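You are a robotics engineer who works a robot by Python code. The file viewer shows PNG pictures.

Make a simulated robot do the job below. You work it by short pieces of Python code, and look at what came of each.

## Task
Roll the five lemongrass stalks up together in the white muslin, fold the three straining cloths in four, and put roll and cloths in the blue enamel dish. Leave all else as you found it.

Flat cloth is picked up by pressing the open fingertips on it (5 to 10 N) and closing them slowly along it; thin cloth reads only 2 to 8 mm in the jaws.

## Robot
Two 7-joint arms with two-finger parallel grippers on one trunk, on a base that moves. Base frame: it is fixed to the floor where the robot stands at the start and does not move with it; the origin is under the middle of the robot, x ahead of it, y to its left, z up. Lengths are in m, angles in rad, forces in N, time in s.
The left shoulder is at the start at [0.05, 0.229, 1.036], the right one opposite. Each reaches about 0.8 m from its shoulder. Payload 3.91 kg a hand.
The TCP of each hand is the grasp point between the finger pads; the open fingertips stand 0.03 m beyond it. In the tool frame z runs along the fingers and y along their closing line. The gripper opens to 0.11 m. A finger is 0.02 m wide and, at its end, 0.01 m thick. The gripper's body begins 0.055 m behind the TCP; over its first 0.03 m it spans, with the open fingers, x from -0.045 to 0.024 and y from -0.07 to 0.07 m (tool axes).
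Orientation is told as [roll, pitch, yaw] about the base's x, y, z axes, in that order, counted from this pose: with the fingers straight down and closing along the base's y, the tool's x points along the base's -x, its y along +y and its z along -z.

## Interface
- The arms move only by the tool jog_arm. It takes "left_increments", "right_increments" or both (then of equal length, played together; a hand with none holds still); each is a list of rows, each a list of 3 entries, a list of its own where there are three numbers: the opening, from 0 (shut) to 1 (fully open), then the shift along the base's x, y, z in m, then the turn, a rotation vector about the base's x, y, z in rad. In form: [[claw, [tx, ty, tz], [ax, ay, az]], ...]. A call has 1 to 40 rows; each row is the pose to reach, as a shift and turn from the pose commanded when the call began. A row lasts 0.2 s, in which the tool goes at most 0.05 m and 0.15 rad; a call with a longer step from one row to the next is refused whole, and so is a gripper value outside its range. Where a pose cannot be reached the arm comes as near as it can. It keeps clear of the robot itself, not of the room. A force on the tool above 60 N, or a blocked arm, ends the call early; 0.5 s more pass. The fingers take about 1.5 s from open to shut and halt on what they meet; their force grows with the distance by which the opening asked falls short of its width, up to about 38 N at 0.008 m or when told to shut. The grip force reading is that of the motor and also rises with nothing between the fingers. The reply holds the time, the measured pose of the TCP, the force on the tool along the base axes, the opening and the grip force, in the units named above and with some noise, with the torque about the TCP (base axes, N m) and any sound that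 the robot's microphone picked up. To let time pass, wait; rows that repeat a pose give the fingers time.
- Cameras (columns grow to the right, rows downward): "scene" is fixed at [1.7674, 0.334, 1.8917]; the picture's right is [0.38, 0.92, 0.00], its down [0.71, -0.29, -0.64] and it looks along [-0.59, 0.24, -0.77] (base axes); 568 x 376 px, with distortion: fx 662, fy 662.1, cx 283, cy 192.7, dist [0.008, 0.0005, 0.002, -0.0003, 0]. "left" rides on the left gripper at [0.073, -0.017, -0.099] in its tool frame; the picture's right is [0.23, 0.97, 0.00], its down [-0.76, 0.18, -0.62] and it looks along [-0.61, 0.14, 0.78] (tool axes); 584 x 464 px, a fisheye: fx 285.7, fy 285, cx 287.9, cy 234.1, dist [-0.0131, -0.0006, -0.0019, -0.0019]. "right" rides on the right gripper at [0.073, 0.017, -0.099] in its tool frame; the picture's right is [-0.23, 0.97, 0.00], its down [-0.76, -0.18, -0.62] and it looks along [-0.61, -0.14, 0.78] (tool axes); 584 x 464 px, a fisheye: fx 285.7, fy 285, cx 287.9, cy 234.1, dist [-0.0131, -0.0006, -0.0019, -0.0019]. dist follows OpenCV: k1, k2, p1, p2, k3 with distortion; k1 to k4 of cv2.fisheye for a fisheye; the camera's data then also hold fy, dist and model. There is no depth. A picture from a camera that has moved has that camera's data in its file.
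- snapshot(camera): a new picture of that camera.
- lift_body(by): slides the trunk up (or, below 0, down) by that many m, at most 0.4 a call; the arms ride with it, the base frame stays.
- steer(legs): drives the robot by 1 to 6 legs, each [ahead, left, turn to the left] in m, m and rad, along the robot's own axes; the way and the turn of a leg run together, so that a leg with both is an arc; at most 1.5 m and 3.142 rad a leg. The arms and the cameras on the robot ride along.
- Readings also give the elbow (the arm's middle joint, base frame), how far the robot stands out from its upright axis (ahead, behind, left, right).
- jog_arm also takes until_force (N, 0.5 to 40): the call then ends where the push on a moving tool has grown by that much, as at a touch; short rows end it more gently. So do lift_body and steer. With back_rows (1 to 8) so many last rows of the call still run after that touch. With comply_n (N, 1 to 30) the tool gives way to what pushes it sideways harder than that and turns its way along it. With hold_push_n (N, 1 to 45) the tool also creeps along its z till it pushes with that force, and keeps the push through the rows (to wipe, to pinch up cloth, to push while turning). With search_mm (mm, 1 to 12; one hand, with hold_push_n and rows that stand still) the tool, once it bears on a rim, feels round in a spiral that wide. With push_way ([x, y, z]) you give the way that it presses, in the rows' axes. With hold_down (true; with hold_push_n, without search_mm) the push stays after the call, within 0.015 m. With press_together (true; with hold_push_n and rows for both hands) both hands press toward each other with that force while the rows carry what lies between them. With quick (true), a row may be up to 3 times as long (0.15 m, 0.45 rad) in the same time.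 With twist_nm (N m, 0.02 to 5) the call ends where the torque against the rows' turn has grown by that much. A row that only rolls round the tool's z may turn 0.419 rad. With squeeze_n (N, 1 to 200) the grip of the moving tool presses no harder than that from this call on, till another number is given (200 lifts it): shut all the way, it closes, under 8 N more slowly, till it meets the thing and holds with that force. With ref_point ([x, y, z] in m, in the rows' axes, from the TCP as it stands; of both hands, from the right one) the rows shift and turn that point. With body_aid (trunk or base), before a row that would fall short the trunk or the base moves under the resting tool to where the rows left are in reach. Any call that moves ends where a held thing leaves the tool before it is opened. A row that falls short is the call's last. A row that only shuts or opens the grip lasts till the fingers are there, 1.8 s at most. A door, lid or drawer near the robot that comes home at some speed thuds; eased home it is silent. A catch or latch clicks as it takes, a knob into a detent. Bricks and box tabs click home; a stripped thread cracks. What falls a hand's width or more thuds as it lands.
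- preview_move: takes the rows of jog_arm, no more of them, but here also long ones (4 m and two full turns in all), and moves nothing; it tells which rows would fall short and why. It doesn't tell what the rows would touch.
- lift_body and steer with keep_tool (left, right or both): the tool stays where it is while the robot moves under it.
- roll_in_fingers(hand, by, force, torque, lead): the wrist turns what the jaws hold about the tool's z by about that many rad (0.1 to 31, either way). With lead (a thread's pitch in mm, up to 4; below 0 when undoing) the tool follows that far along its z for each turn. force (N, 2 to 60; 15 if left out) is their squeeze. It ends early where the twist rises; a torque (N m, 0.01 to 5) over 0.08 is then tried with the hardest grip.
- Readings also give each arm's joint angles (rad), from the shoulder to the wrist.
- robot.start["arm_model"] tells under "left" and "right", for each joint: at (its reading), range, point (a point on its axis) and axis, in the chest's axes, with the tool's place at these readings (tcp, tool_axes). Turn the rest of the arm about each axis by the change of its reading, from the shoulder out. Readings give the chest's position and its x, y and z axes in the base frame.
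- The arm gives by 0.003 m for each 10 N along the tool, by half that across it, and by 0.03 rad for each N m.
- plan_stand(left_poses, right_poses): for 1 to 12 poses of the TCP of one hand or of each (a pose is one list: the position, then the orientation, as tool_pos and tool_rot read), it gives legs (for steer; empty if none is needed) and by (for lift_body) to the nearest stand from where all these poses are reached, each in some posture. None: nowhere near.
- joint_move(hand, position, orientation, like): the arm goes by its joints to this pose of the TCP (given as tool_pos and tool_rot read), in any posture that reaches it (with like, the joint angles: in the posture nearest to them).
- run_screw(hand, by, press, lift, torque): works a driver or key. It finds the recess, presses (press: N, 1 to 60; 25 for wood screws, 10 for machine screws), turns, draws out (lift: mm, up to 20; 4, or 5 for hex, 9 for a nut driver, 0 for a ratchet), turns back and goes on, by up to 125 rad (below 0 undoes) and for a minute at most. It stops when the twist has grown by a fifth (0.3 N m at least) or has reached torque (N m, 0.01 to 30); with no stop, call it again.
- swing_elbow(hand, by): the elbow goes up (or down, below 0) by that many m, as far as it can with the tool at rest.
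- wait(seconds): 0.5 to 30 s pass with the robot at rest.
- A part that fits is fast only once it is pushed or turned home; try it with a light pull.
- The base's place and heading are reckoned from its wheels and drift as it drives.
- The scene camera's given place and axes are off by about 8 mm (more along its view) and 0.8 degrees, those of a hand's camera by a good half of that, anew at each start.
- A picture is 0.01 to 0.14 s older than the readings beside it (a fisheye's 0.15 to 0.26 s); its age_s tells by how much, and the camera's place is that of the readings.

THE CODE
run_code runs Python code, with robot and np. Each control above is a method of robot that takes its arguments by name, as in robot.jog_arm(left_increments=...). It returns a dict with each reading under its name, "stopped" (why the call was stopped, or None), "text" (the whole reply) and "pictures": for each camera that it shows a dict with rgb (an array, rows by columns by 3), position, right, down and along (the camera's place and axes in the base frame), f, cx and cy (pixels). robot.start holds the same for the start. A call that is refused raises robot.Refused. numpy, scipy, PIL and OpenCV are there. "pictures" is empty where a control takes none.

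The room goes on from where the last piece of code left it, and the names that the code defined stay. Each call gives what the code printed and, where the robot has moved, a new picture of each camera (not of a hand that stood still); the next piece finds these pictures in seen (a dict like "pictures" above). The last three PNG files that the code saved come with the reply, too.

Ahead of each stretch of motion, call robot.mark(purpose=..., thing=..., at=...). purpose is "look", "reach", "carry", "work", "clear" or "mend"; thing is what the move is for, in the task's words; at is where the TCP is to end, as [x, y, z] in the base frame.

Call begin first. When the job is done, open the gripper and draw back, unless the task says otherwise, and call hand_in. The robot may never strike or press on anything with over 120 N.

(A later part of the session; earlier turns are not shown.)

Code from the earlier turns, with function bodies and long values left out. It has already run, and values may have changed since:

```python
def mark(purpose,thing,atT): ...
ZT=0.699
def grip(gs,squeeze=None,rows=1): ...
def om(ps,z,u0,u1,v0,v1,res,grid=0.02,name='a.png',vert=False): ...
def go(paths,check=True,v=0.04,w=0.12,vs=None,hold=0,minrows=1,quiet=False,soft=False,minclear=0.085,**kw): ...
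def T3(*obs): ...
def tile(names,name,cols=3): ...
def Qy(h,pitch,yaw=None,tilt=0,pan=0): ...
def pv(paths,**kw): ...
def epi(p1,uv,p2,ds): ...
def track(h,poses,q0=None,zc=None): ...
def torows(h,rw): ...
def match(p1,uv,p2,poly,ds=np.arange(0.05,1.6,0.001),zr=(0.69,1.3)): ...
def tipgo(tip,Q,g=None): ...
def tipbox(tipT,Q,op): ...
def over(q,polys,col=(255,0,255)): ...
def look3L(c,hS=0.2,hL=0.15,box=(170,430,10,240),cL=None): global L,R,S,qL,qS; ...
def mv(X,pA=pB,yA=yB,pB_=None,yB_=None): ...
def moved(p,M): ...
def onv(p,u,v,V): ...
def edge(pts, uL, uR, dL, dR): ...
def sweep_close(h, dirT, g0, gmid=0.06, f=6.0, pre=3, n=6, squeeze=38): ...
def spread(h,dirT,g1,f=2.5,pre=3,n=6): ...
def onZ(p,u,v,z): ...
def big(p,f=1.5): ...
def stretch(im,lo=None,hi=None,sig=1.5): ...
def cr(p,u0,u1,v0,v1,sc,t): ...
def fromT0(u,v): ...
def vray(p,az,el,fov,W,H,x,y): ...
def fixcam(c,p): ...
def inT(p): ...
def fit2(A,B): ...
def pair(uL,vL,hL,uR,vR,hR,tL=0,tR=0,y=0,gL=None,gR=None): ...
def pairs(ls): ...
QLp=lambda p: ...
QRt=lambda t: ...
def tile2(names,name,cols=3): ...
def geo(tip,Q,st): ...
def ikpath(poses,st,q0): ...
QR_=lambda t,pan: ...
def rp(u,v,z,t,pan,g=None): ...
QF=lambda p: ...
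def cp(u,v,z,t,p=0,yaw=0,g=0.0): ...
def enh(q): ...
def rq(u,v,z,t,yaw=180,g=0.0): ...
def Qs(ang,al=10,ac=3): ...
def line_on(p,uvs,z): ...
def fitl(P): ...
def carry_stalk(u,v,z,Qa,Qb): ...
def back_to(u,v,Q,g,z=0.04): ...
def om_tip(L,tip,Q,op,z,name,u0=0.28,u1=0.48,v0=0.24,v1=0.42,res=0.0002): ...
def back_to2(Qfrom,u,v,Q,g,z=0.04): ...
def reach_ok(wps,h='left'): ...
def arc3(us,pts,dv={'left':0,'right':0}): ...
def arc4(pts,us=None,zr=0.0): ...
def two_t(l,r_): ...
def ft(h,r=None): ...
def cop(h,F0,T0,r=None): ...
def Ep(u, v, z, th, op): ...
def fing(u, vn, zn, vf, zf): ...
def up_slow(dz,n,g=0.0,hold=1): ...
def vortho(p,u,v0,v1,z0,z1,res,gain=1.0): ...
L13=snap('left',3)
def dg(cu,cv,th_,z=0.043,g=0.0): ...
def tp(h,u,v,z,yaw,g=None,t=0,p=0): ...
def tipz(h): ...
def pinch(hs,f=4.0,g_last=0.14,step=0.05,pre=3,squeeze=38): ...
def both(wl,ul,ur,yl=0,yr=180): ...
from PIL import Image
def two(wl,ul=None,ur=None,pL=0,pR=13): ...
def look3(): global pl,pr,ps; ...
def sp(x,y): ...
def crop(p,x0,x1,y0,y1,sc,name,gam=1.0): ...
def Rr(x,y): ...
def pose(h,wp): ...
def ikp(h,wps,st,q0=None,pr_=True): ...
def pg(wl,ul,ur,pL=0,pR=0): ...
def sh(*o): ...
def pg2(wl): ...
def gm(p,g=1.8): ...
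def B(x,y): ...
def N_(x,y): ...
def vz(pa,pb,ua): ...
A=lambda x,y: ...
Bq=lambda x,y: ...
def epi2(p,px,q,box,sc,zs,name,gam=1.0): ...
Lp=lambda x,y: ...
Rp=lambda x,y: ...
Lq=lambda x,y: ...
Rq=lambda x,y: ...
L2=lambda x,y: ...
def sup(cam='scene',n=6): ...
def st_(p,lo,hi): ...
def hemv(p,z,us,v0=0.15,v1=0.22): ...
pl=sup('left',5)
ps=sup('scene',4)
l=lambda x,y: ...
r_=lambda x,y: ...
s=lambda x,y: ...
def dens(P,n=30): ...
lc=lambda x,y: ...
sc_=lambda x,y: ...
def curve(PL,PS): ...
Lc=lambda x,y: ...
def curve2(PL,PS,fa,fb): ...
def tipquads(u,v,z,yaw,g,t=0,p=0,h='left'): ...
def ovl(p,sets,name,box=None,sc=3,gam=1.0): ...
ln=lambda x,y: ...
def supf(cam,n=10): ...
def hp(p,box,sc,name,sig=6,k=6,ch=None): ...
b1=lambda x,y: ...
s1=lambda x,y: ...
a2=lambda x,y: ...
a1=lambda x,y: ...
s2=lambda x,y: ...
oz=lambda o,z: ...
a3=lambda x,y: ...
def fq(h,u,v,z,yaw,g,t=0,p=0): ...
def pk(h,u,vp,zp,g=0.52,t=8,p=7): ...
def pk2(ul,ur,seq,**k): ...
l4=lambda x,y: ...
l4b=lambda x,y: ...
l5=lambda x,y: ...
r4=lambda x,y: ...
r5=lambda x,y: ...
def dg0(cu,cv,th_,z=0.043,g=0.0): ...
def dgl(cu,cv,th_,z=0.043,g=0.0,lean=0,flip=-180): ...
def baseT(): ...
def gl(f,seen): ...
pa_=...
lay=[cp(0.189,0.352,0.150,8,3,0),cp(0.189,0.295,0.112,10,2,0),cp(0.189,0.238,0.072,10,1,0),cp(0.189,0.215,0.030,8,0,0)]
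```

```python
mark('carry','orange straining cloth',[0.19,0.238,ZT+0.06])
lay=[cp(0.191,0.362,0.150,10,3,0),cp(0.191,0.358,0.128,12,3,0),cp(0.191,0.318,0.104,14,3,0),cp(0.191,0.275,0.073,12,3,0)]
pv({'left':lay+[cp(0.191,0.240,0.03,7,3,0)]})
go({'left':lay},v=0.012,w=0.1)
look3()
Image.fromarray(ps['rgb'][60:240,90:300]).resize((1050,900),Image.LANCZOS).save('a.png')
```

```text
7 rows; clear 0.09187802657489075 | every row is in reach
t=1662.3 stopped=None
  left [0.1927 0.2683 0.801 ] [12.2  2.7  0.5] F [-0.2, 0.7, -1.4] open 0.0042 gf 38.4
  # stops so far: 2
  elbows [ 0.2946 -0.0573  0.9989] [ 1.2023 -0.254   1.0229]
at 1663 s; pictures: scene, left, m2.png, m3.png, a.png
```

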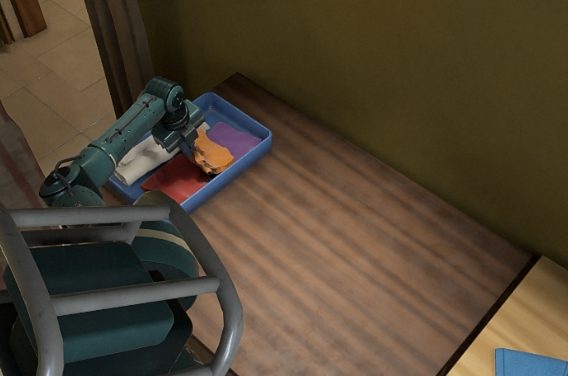

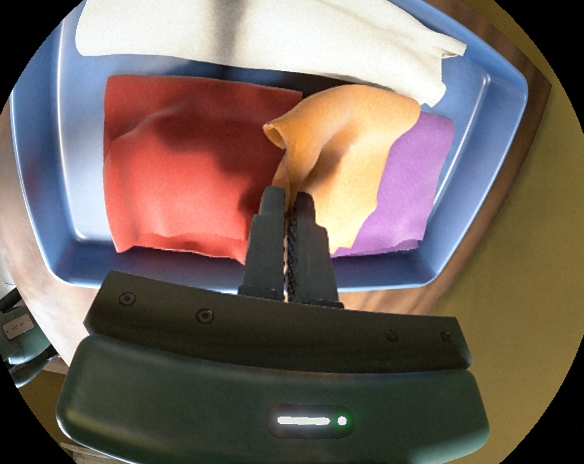

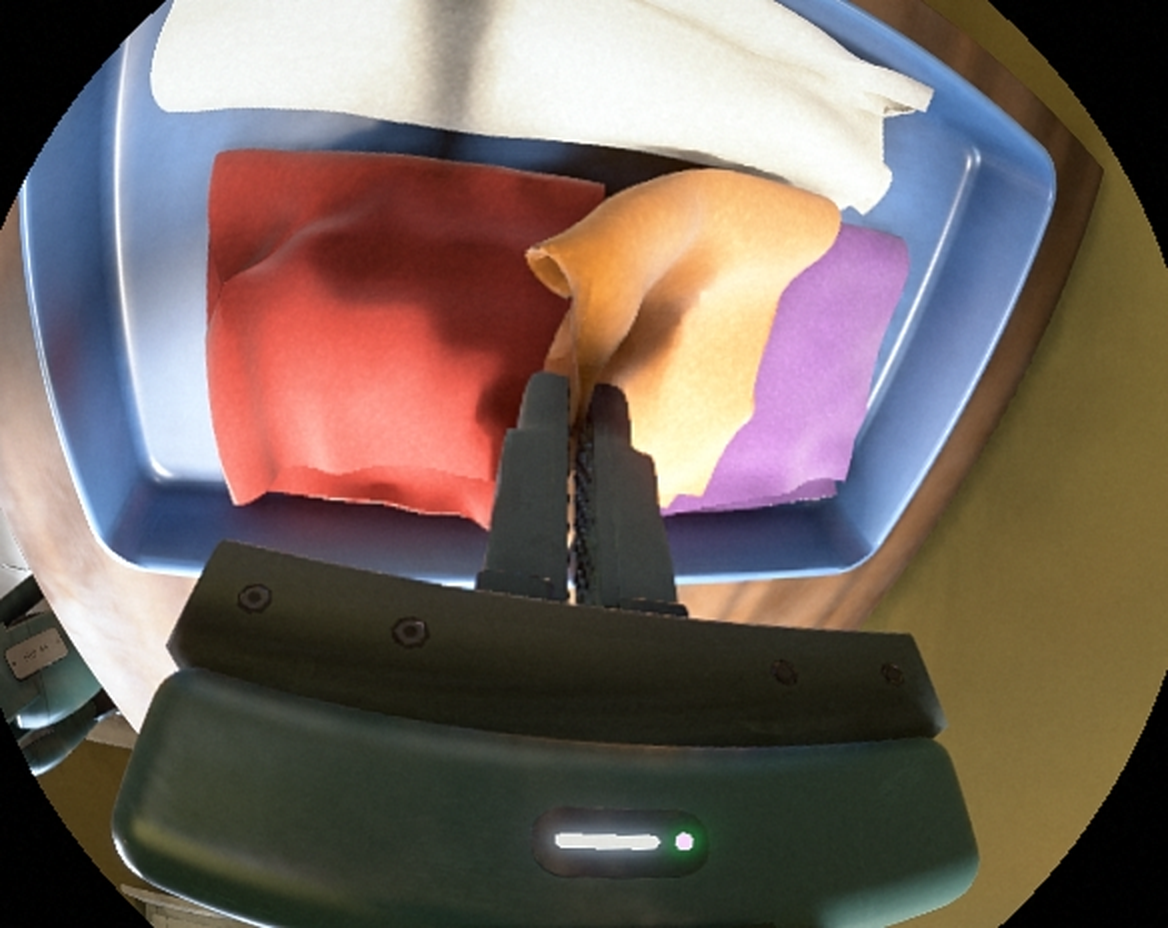

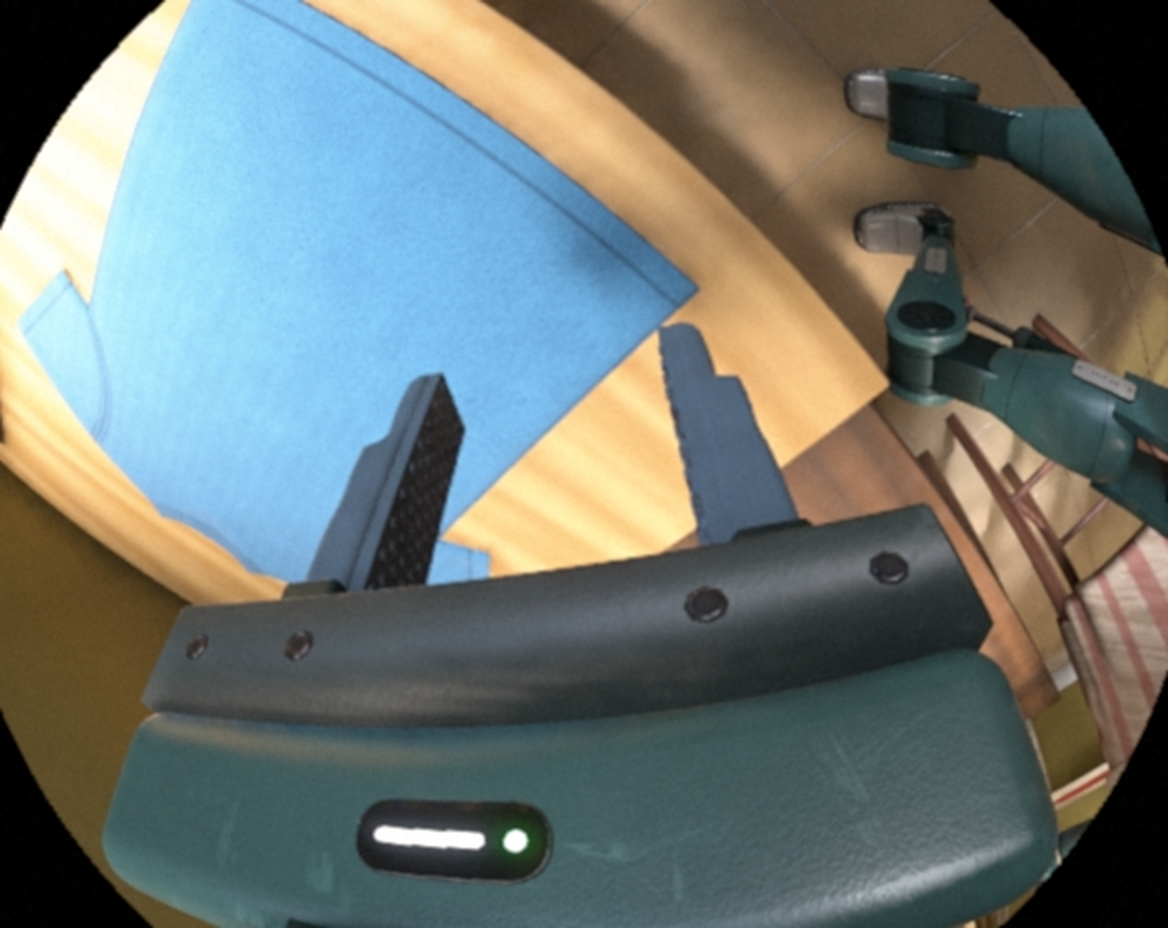

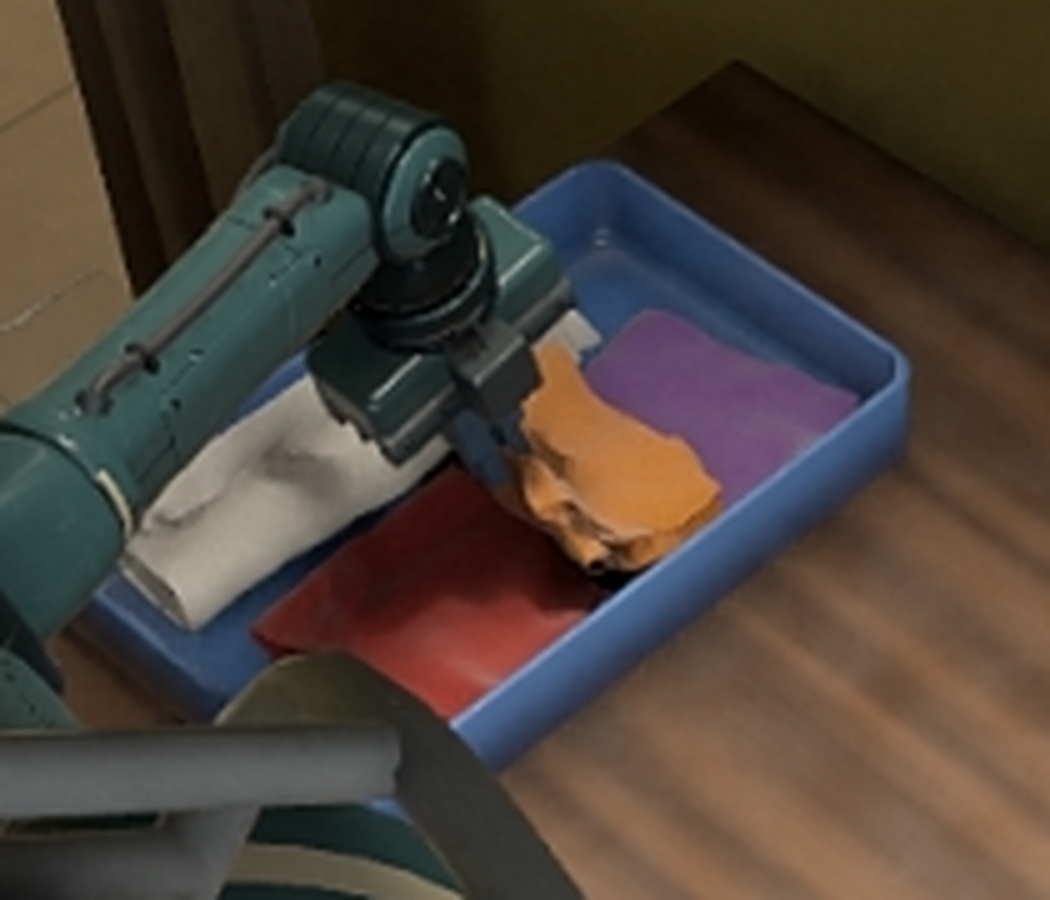

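```python
S12=sup('scene',8)
om([pl,S12],ZT+0.02,0.04,0.30,0.16,0.47,0.00045,0.02,'a.png')
crop(S12,175,245,115,190,14,'b.png')
```

```text
at 1663 s; pictures: a.png, b.png
```

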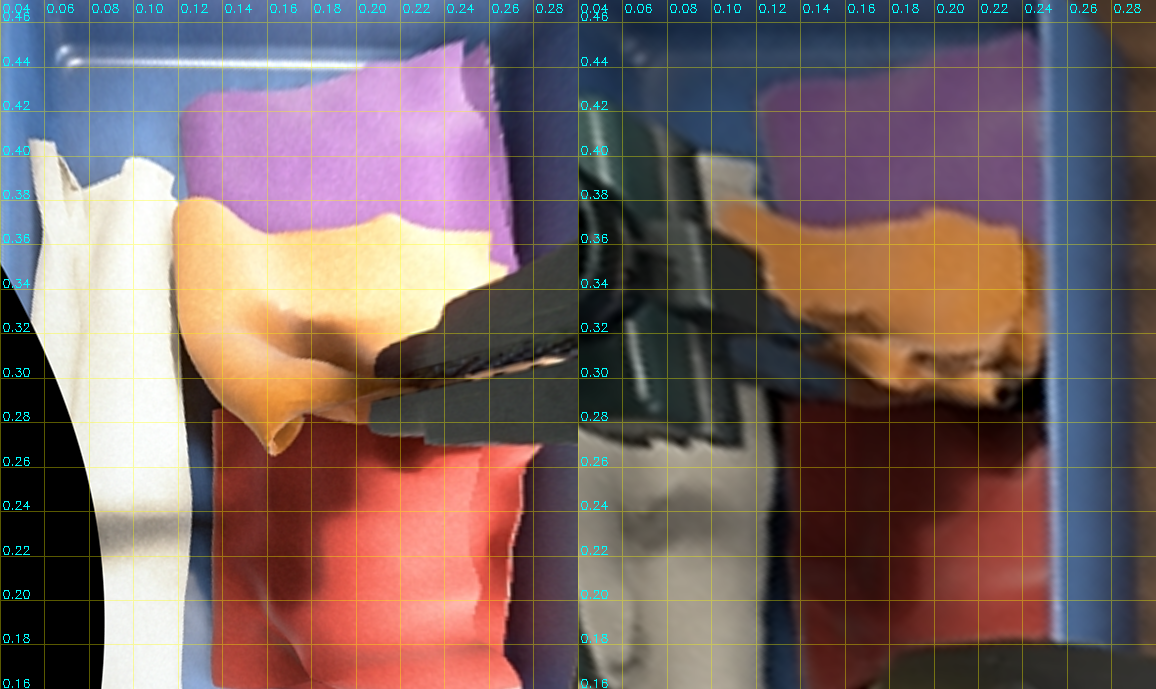

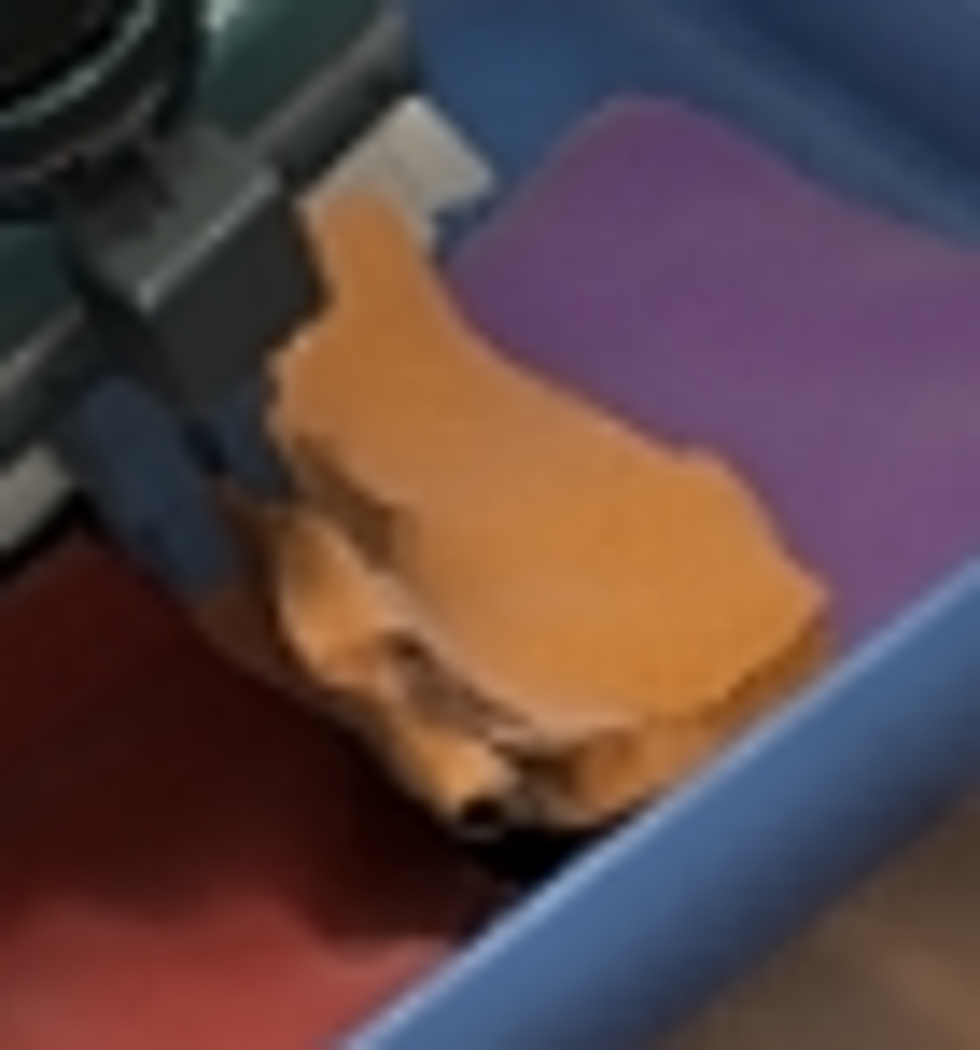

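```python
go({'left':[cp(0.191,0.259,0.05,9,4,0),cp(0.191,0.250,0.033,7,4,0),cp(0.191,0.248,0.027,6,3,0)]},v=0.008,w=0.1)
look3()
crop(pl,100,500,20,300,3,'a.png'); crop(ps,165,245,115,200,12,'b.png')
```

```text
t=1664.7 stopped=None
  left [0.1927 0.2455 0.7566] [6.  3.1 0.5] F [-0.6, 0.6, -0.5] open 0.0042 gf 37.5
  # stops so far: 2
  elbows [ 0.2993 -0.0559  0.991 ] [ 1.2023 -0.254   1.0229]
at 1665 s; pictures: scene, left, m3.png, a.png, b.png
```

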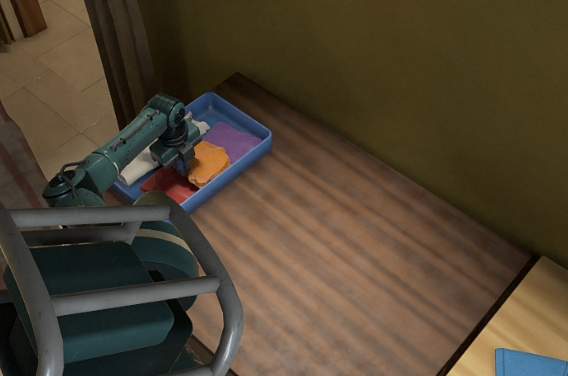

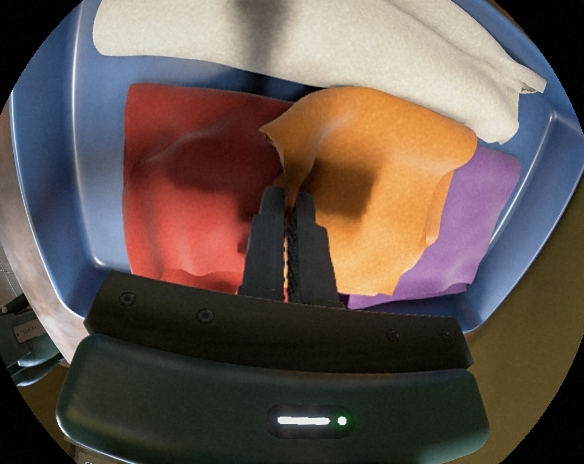

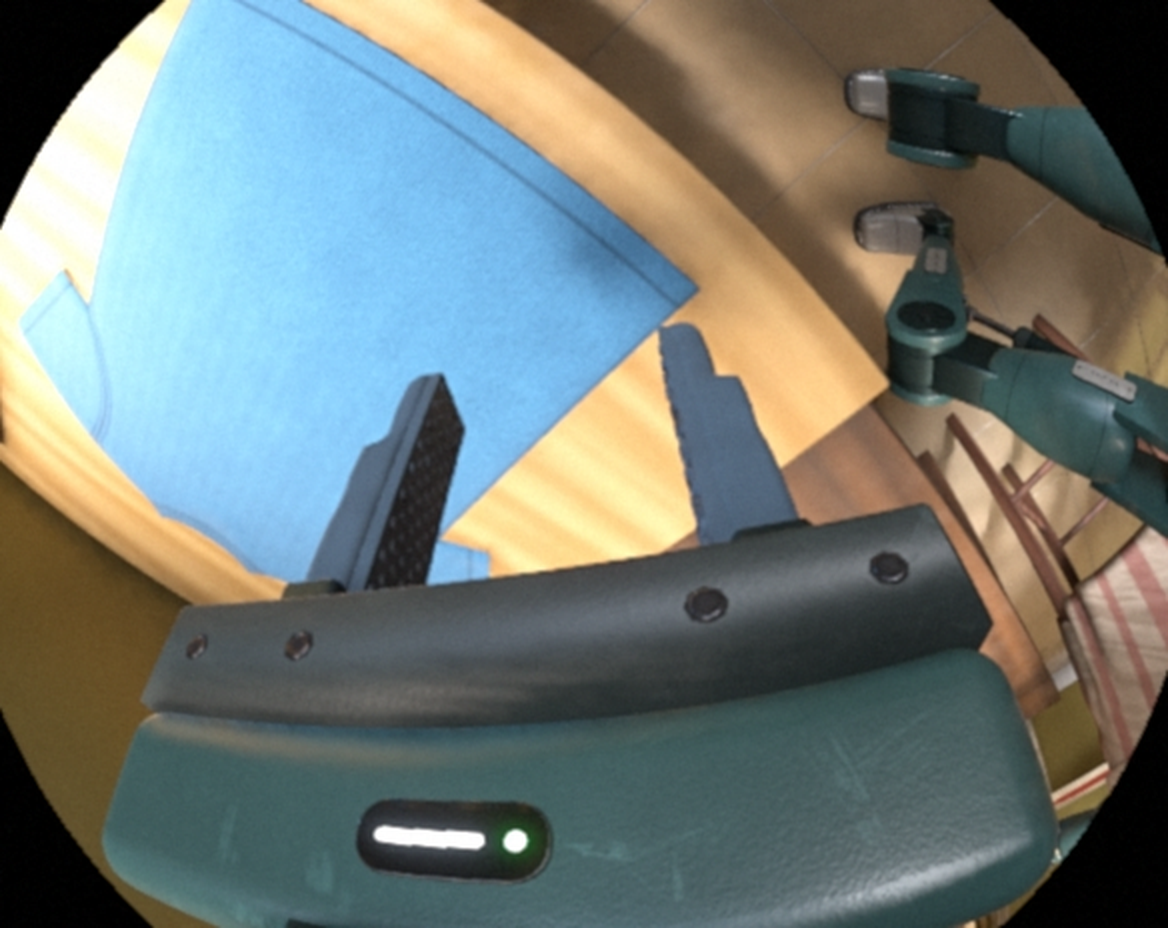

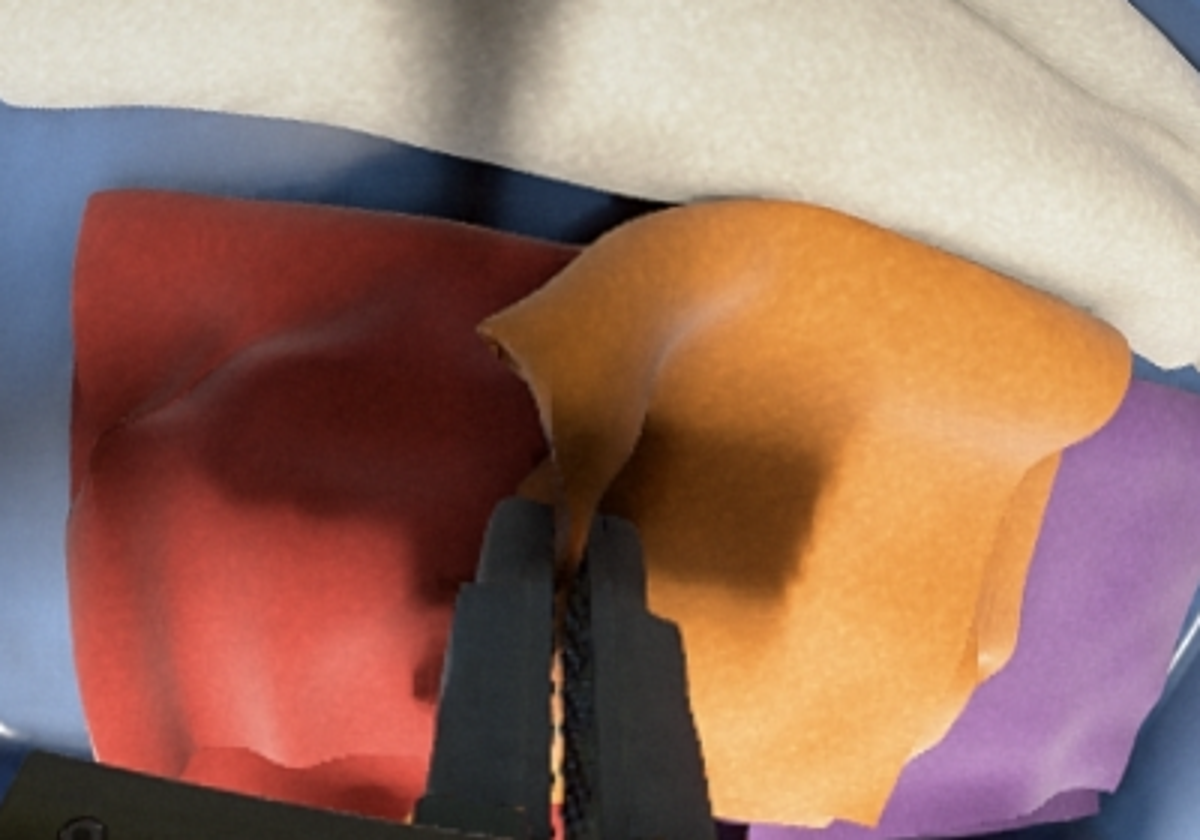

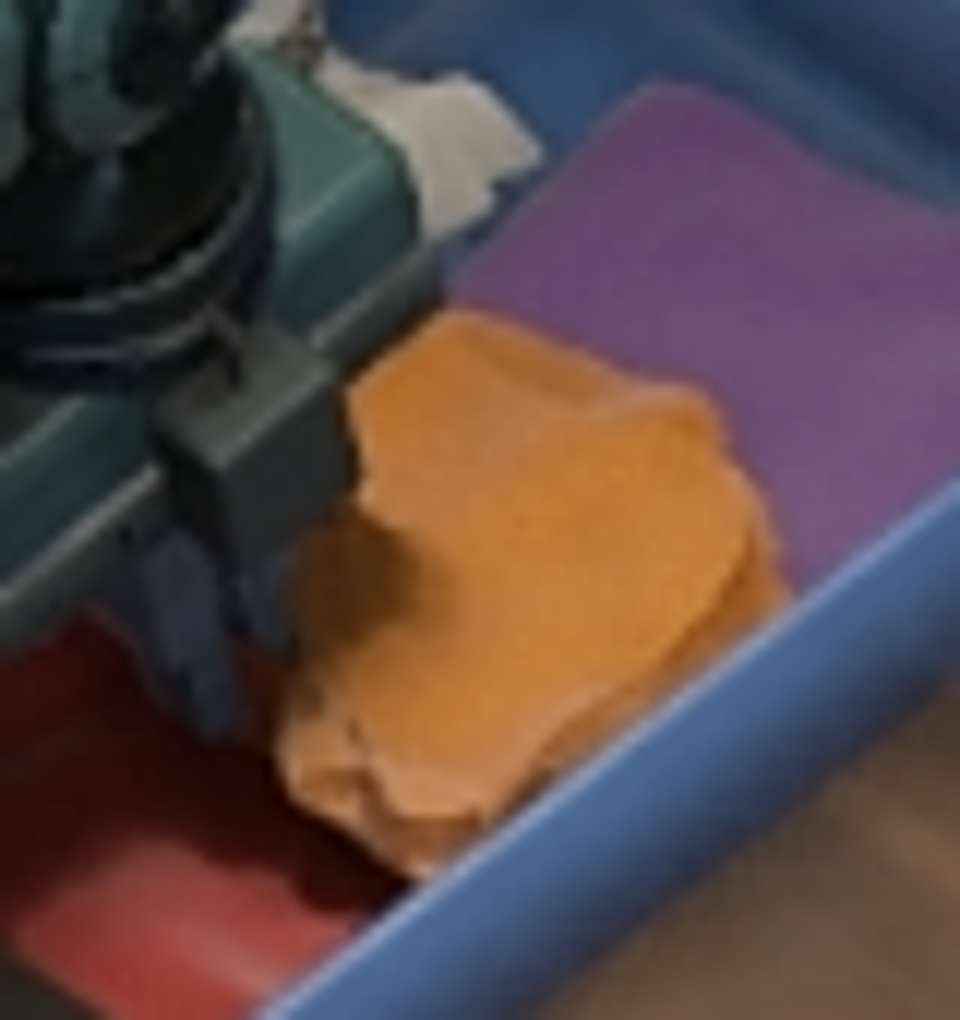

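```python
mark('clear','orange straining cloth',[0.20,0.25,ZT+0.15])
go({'left':[cp(0.191,0.2415,0.028,5,3,0,0.19)]},minrows=2,hold=1,squeeze_n=200,quiet=True)
go({'left':[cp(0.191,0.225,0.031,3,3,0,0.19),cp(0.191,0.203,0.032,0,3,0,0.19),cp(0.193,0.198,0.06,0,3,0,0.19),cp(0.21,0.235,0.125,0,3,0,0.3)]},vs=[0.007,0.007,0.015,0.025],w=0.1)
look3()
L13=sup('left',4);S13=sup('scene',8)
om([L13,S13],ZT+0.025,0.04,0.30,0.12,0.47,0.00045,0.02,'a.png')
crop(S13,165,245,115,200,12,'b.png')
```

```text
Traceback (most recent call last):
  File "code607", line 3, in <module>
    go({'left':[cp(0.191,0.225,0.031,3,3,0,0.19),cp(0.191,0.203,0.032,0,3,0,0.19),cp(0.193,0.198,0.06,0,3,0,0.19),cp(0.21,0.235,0.125,0,3,0,0.3)]},vs=[0.007,0.007,0.015,0.025],w=0.1)
    ~~^^^^^^^^^^^^^^^^^^^^^^^^^^^^^^^^^^^^^^^^^^^^^^^^^^^^^^^^^^^^^^^^^^^^^^^^^^^^^^^^^^^^^^^^^^^^^^^^^^^^^^^^^^^^^^^^^^^^^^^^^^^^^^^^^^^^^^^^^^^^^^^^^^^^^^^^^^^^^^^^^^^^^^^^^^^^^^^^
  File "code56", line 27, in go
    if cl<minclear: raise RuntimeError('stool clearance %.3f'%cl)
                    ^^^^^^^^^^^^^^^^^^^^^^^^^^^^^^^^^^^^^^^^^^^^^
RuntimeError: stool clearance 0.080
at 1666 s; pictures: scene, left
```

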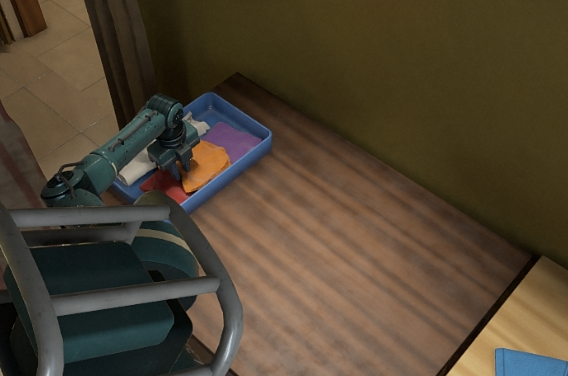

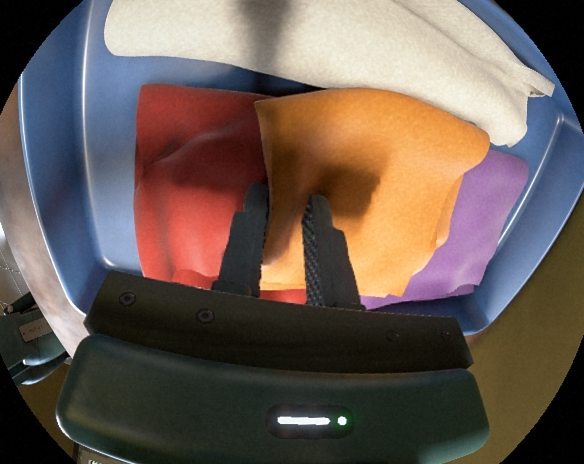

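```python
pa_={'left':[cp(0.192,0.226,0.032,-1,4,0,0.19),cp(0.192,0.207,0.034,-7,4,0,0.19),cp(0.195,0.205,0.06,-7,4,0,0.19),cp(0.215,0.25,0.125,-2,3,0,0.3)]}
pv(pa_)
go(pa_,vs=[0.007,0.007,0.015,0.025],w=0.1)
look3()
L13=sup('left',4);S13=sup('scene',8)
om([L13,S13],ZT+0.025,0.04,0.30,0.12,0.47,0.00045,0.02,'a.png')
crop(S13,165,245,115,200,12,'b.png')
```

```text
6 rows; clear 0.09600118987129405 | every row is in reach
t=1668.1 stopped=None
  left [0.2163 0.2513 0.8548] [-2.5  2.9 -0. ] F [-0.1, 0.3, -1.2] open 0.0316 gf 0.1
  # stops so far: 2
  elbows [ 0.2878 -0.0342  1.0289] [ 1.2023 -0.254   1.0229]
at 1668 s; pictures: scene, left, m3.png, a.png, b.png
```

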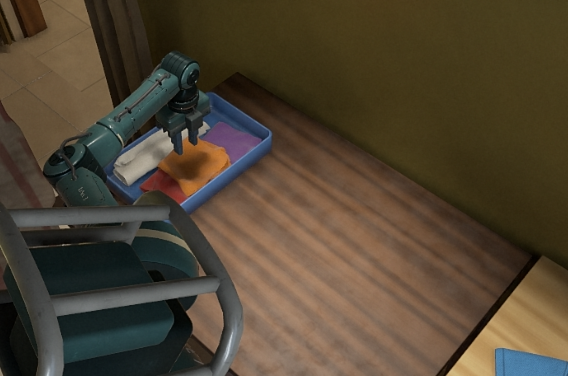

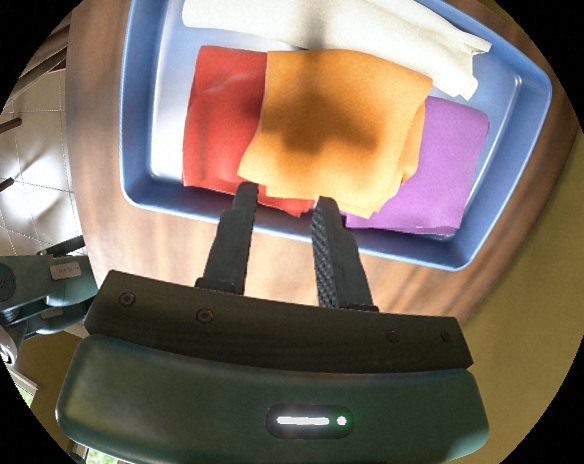

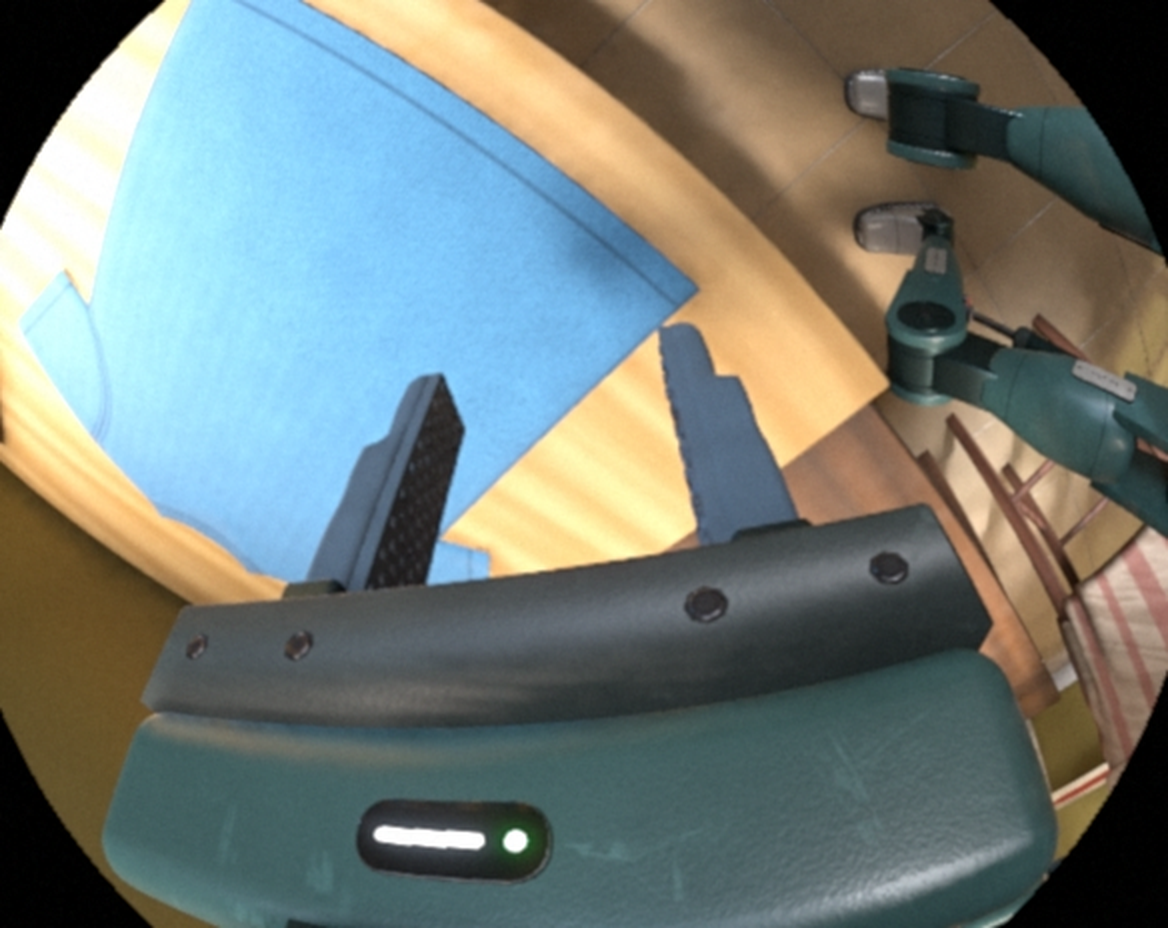

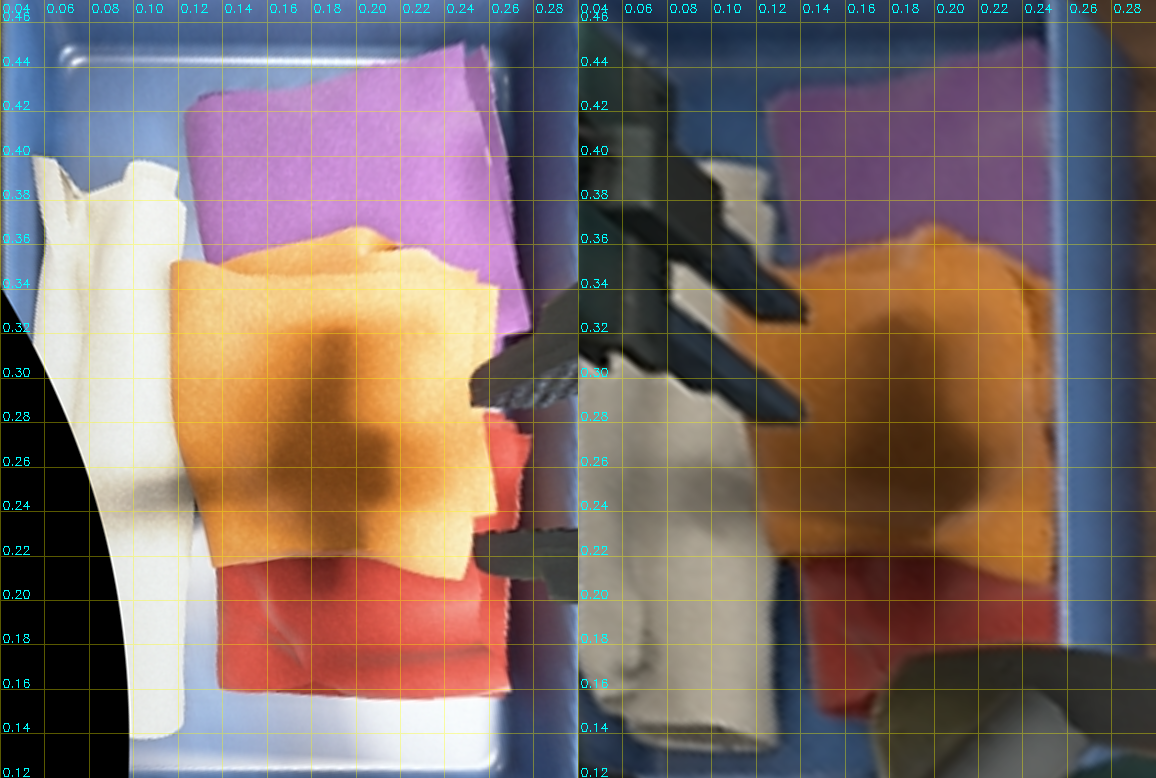

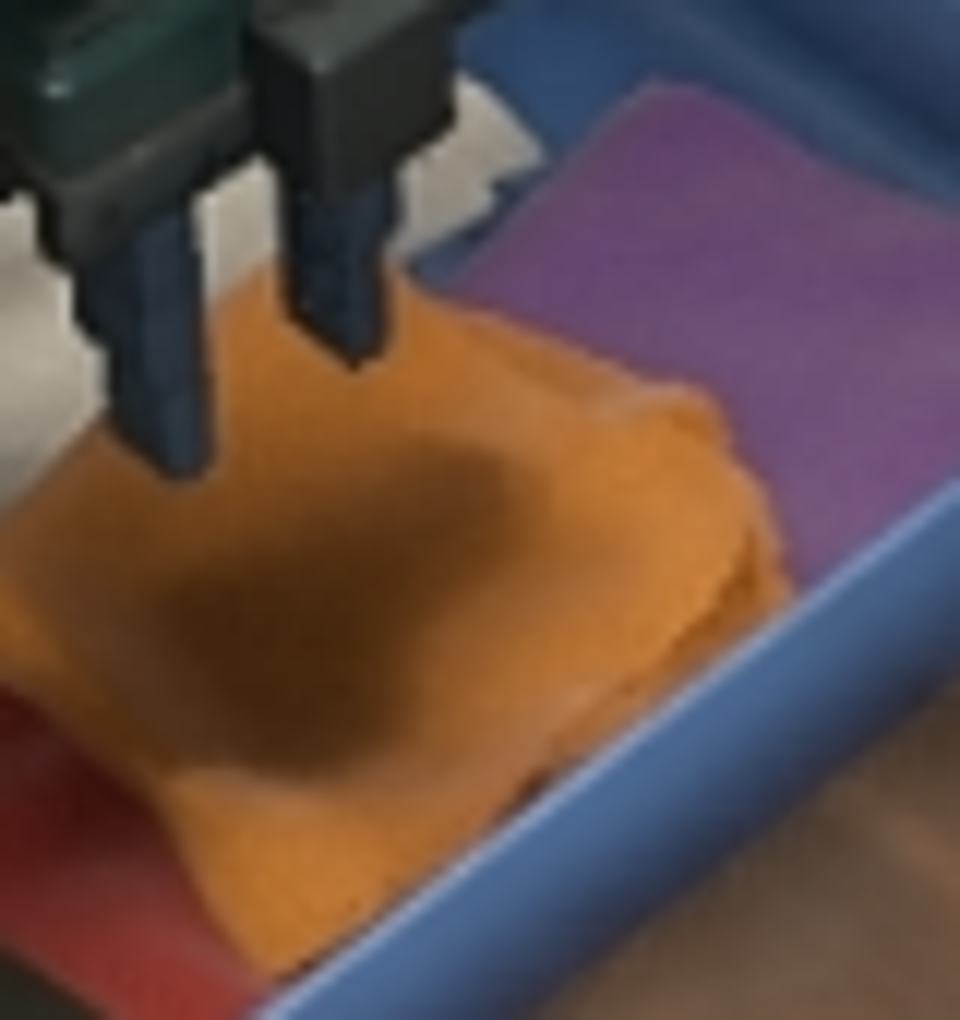

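```python
import inspect
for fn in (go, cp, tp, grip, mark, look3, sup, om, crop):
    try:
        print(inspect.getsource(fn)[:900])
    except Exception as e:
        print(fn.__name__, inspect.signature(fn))
L=sup('left',6)
print(type(L), L.keys() if isinstance(L,dict) else None)
from PIL import Image
Image.fromarray(np.clip(L['rgb'],0,255).astype(np.uint8)).resize((1168,928),Image.BICUBIC).save('fin_left.png')
S=sup('scene',8)
Image.fromarray(np.clip(S['rgb'],0,255).astype(np.uint8)).resize((1136,752),Image.BICUBIC).save('fin_scene.png')
```

```text
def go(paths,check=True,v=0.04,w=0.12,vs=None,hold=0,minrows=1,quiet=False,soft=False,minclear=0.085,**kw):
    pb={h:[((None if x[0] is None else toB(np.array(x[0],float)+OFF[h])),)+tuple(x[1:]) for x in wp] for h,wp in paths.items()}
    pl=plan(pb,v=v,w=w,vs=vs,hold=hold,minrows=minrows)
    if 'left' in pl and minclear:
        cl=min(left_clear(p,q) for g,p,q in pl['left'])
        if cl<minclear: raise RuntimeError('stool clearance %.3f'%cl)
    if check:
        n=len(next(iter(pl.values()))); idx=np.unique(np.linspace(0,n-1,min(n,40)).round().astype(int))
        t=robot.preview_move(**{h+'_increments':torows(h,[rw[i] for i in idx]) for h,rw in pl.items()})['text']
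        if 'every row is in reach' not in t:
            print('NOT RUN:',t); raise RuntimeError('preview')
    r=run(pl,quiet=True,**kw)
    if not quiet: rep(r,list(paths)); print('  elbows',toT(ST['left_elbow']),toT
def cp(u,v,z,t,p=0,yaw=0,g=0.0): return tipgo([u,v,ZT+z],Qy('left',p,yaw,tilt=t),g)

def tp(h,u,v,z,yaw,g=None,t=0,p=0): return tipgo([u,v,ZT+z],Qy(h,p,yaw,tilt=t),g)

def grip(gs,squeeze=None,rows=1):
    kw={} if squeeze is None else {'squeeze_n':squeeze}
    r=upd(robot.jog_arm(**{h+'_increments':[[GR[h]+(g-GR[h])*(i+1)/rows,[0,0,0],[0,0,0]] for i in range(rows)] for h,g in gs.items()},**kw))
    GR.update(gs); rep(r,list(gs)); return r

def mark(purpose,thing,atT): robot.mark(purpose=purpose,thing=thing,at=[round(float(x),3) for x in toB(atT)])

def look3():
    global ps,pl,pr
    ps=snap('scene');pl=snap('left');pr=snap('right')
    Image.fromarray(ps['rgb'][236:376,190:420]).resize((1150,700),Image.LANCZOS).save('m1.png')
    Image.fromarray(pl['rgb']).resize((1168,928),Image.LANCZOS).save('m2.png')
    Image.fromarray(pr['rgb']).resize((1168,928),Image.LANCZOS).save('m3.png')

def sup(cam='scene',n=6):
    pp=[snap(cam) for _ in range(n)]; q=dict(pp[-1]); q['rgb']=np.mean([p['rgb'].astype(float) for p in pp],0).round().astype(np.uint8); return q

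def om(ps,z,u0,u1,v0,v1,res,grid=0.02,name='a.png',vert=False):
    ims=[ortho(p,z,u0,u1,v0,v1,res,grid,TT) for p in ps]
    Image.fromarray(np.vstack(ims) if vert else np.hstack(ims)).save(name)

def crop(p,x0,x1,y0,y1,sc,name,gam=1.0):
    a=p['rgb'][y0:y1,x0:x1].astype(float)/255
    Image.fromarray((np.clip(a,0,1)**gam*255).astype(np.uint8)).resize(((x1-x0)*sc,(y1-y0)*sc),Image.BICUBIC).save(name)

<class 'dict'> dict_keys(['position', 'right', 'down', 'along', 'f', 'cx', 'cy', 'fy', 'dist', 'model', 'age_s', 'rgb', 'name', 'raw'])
at 1668 s; pictures: fin_left.png, fin_scene.png
```

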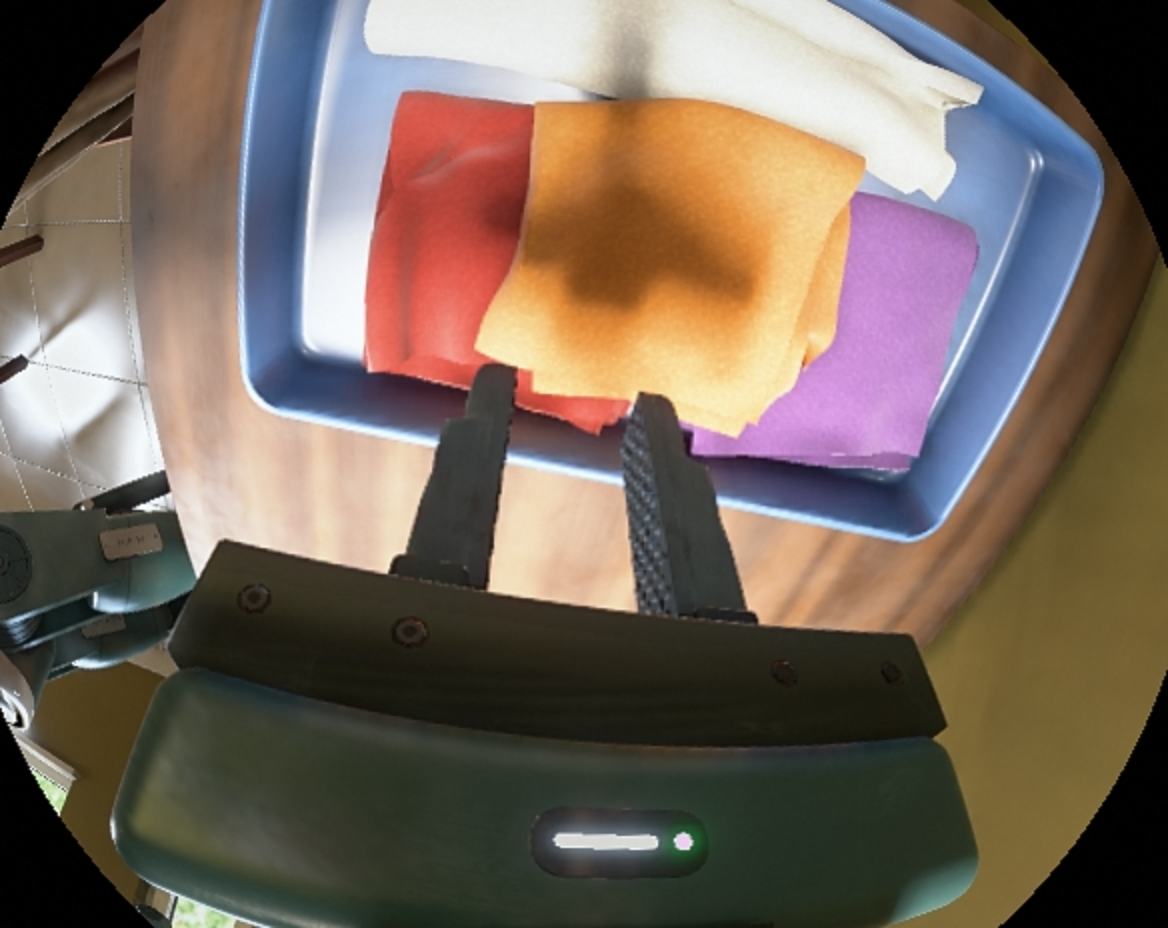

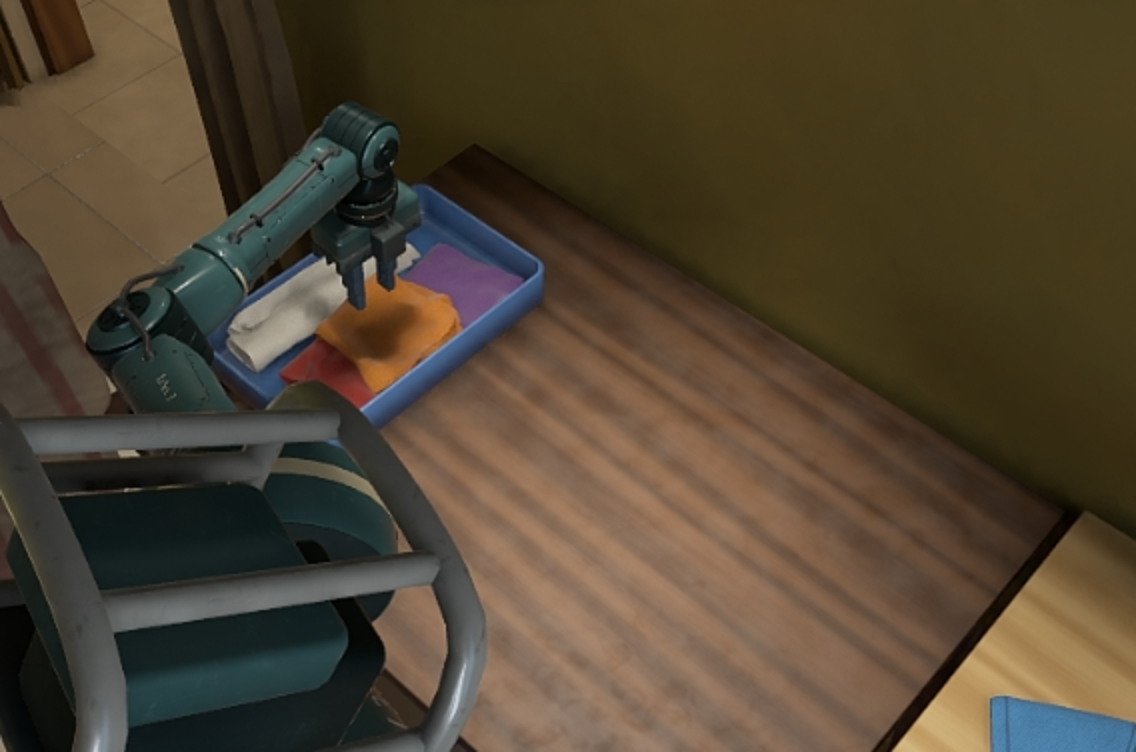

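```python
crop(L,340,450,60,230,7,'c1.png',gam=2.0)
crop(S,100,280,85,220,6,'c2.png',gam=0.9)
om([L],ZT+0.025,0.04,0.32,0.10,0.48,0.0005,0.02,'c3.png')
```

```text
at 1668 s; pictures: c1.png, c2.png, c3.png
```

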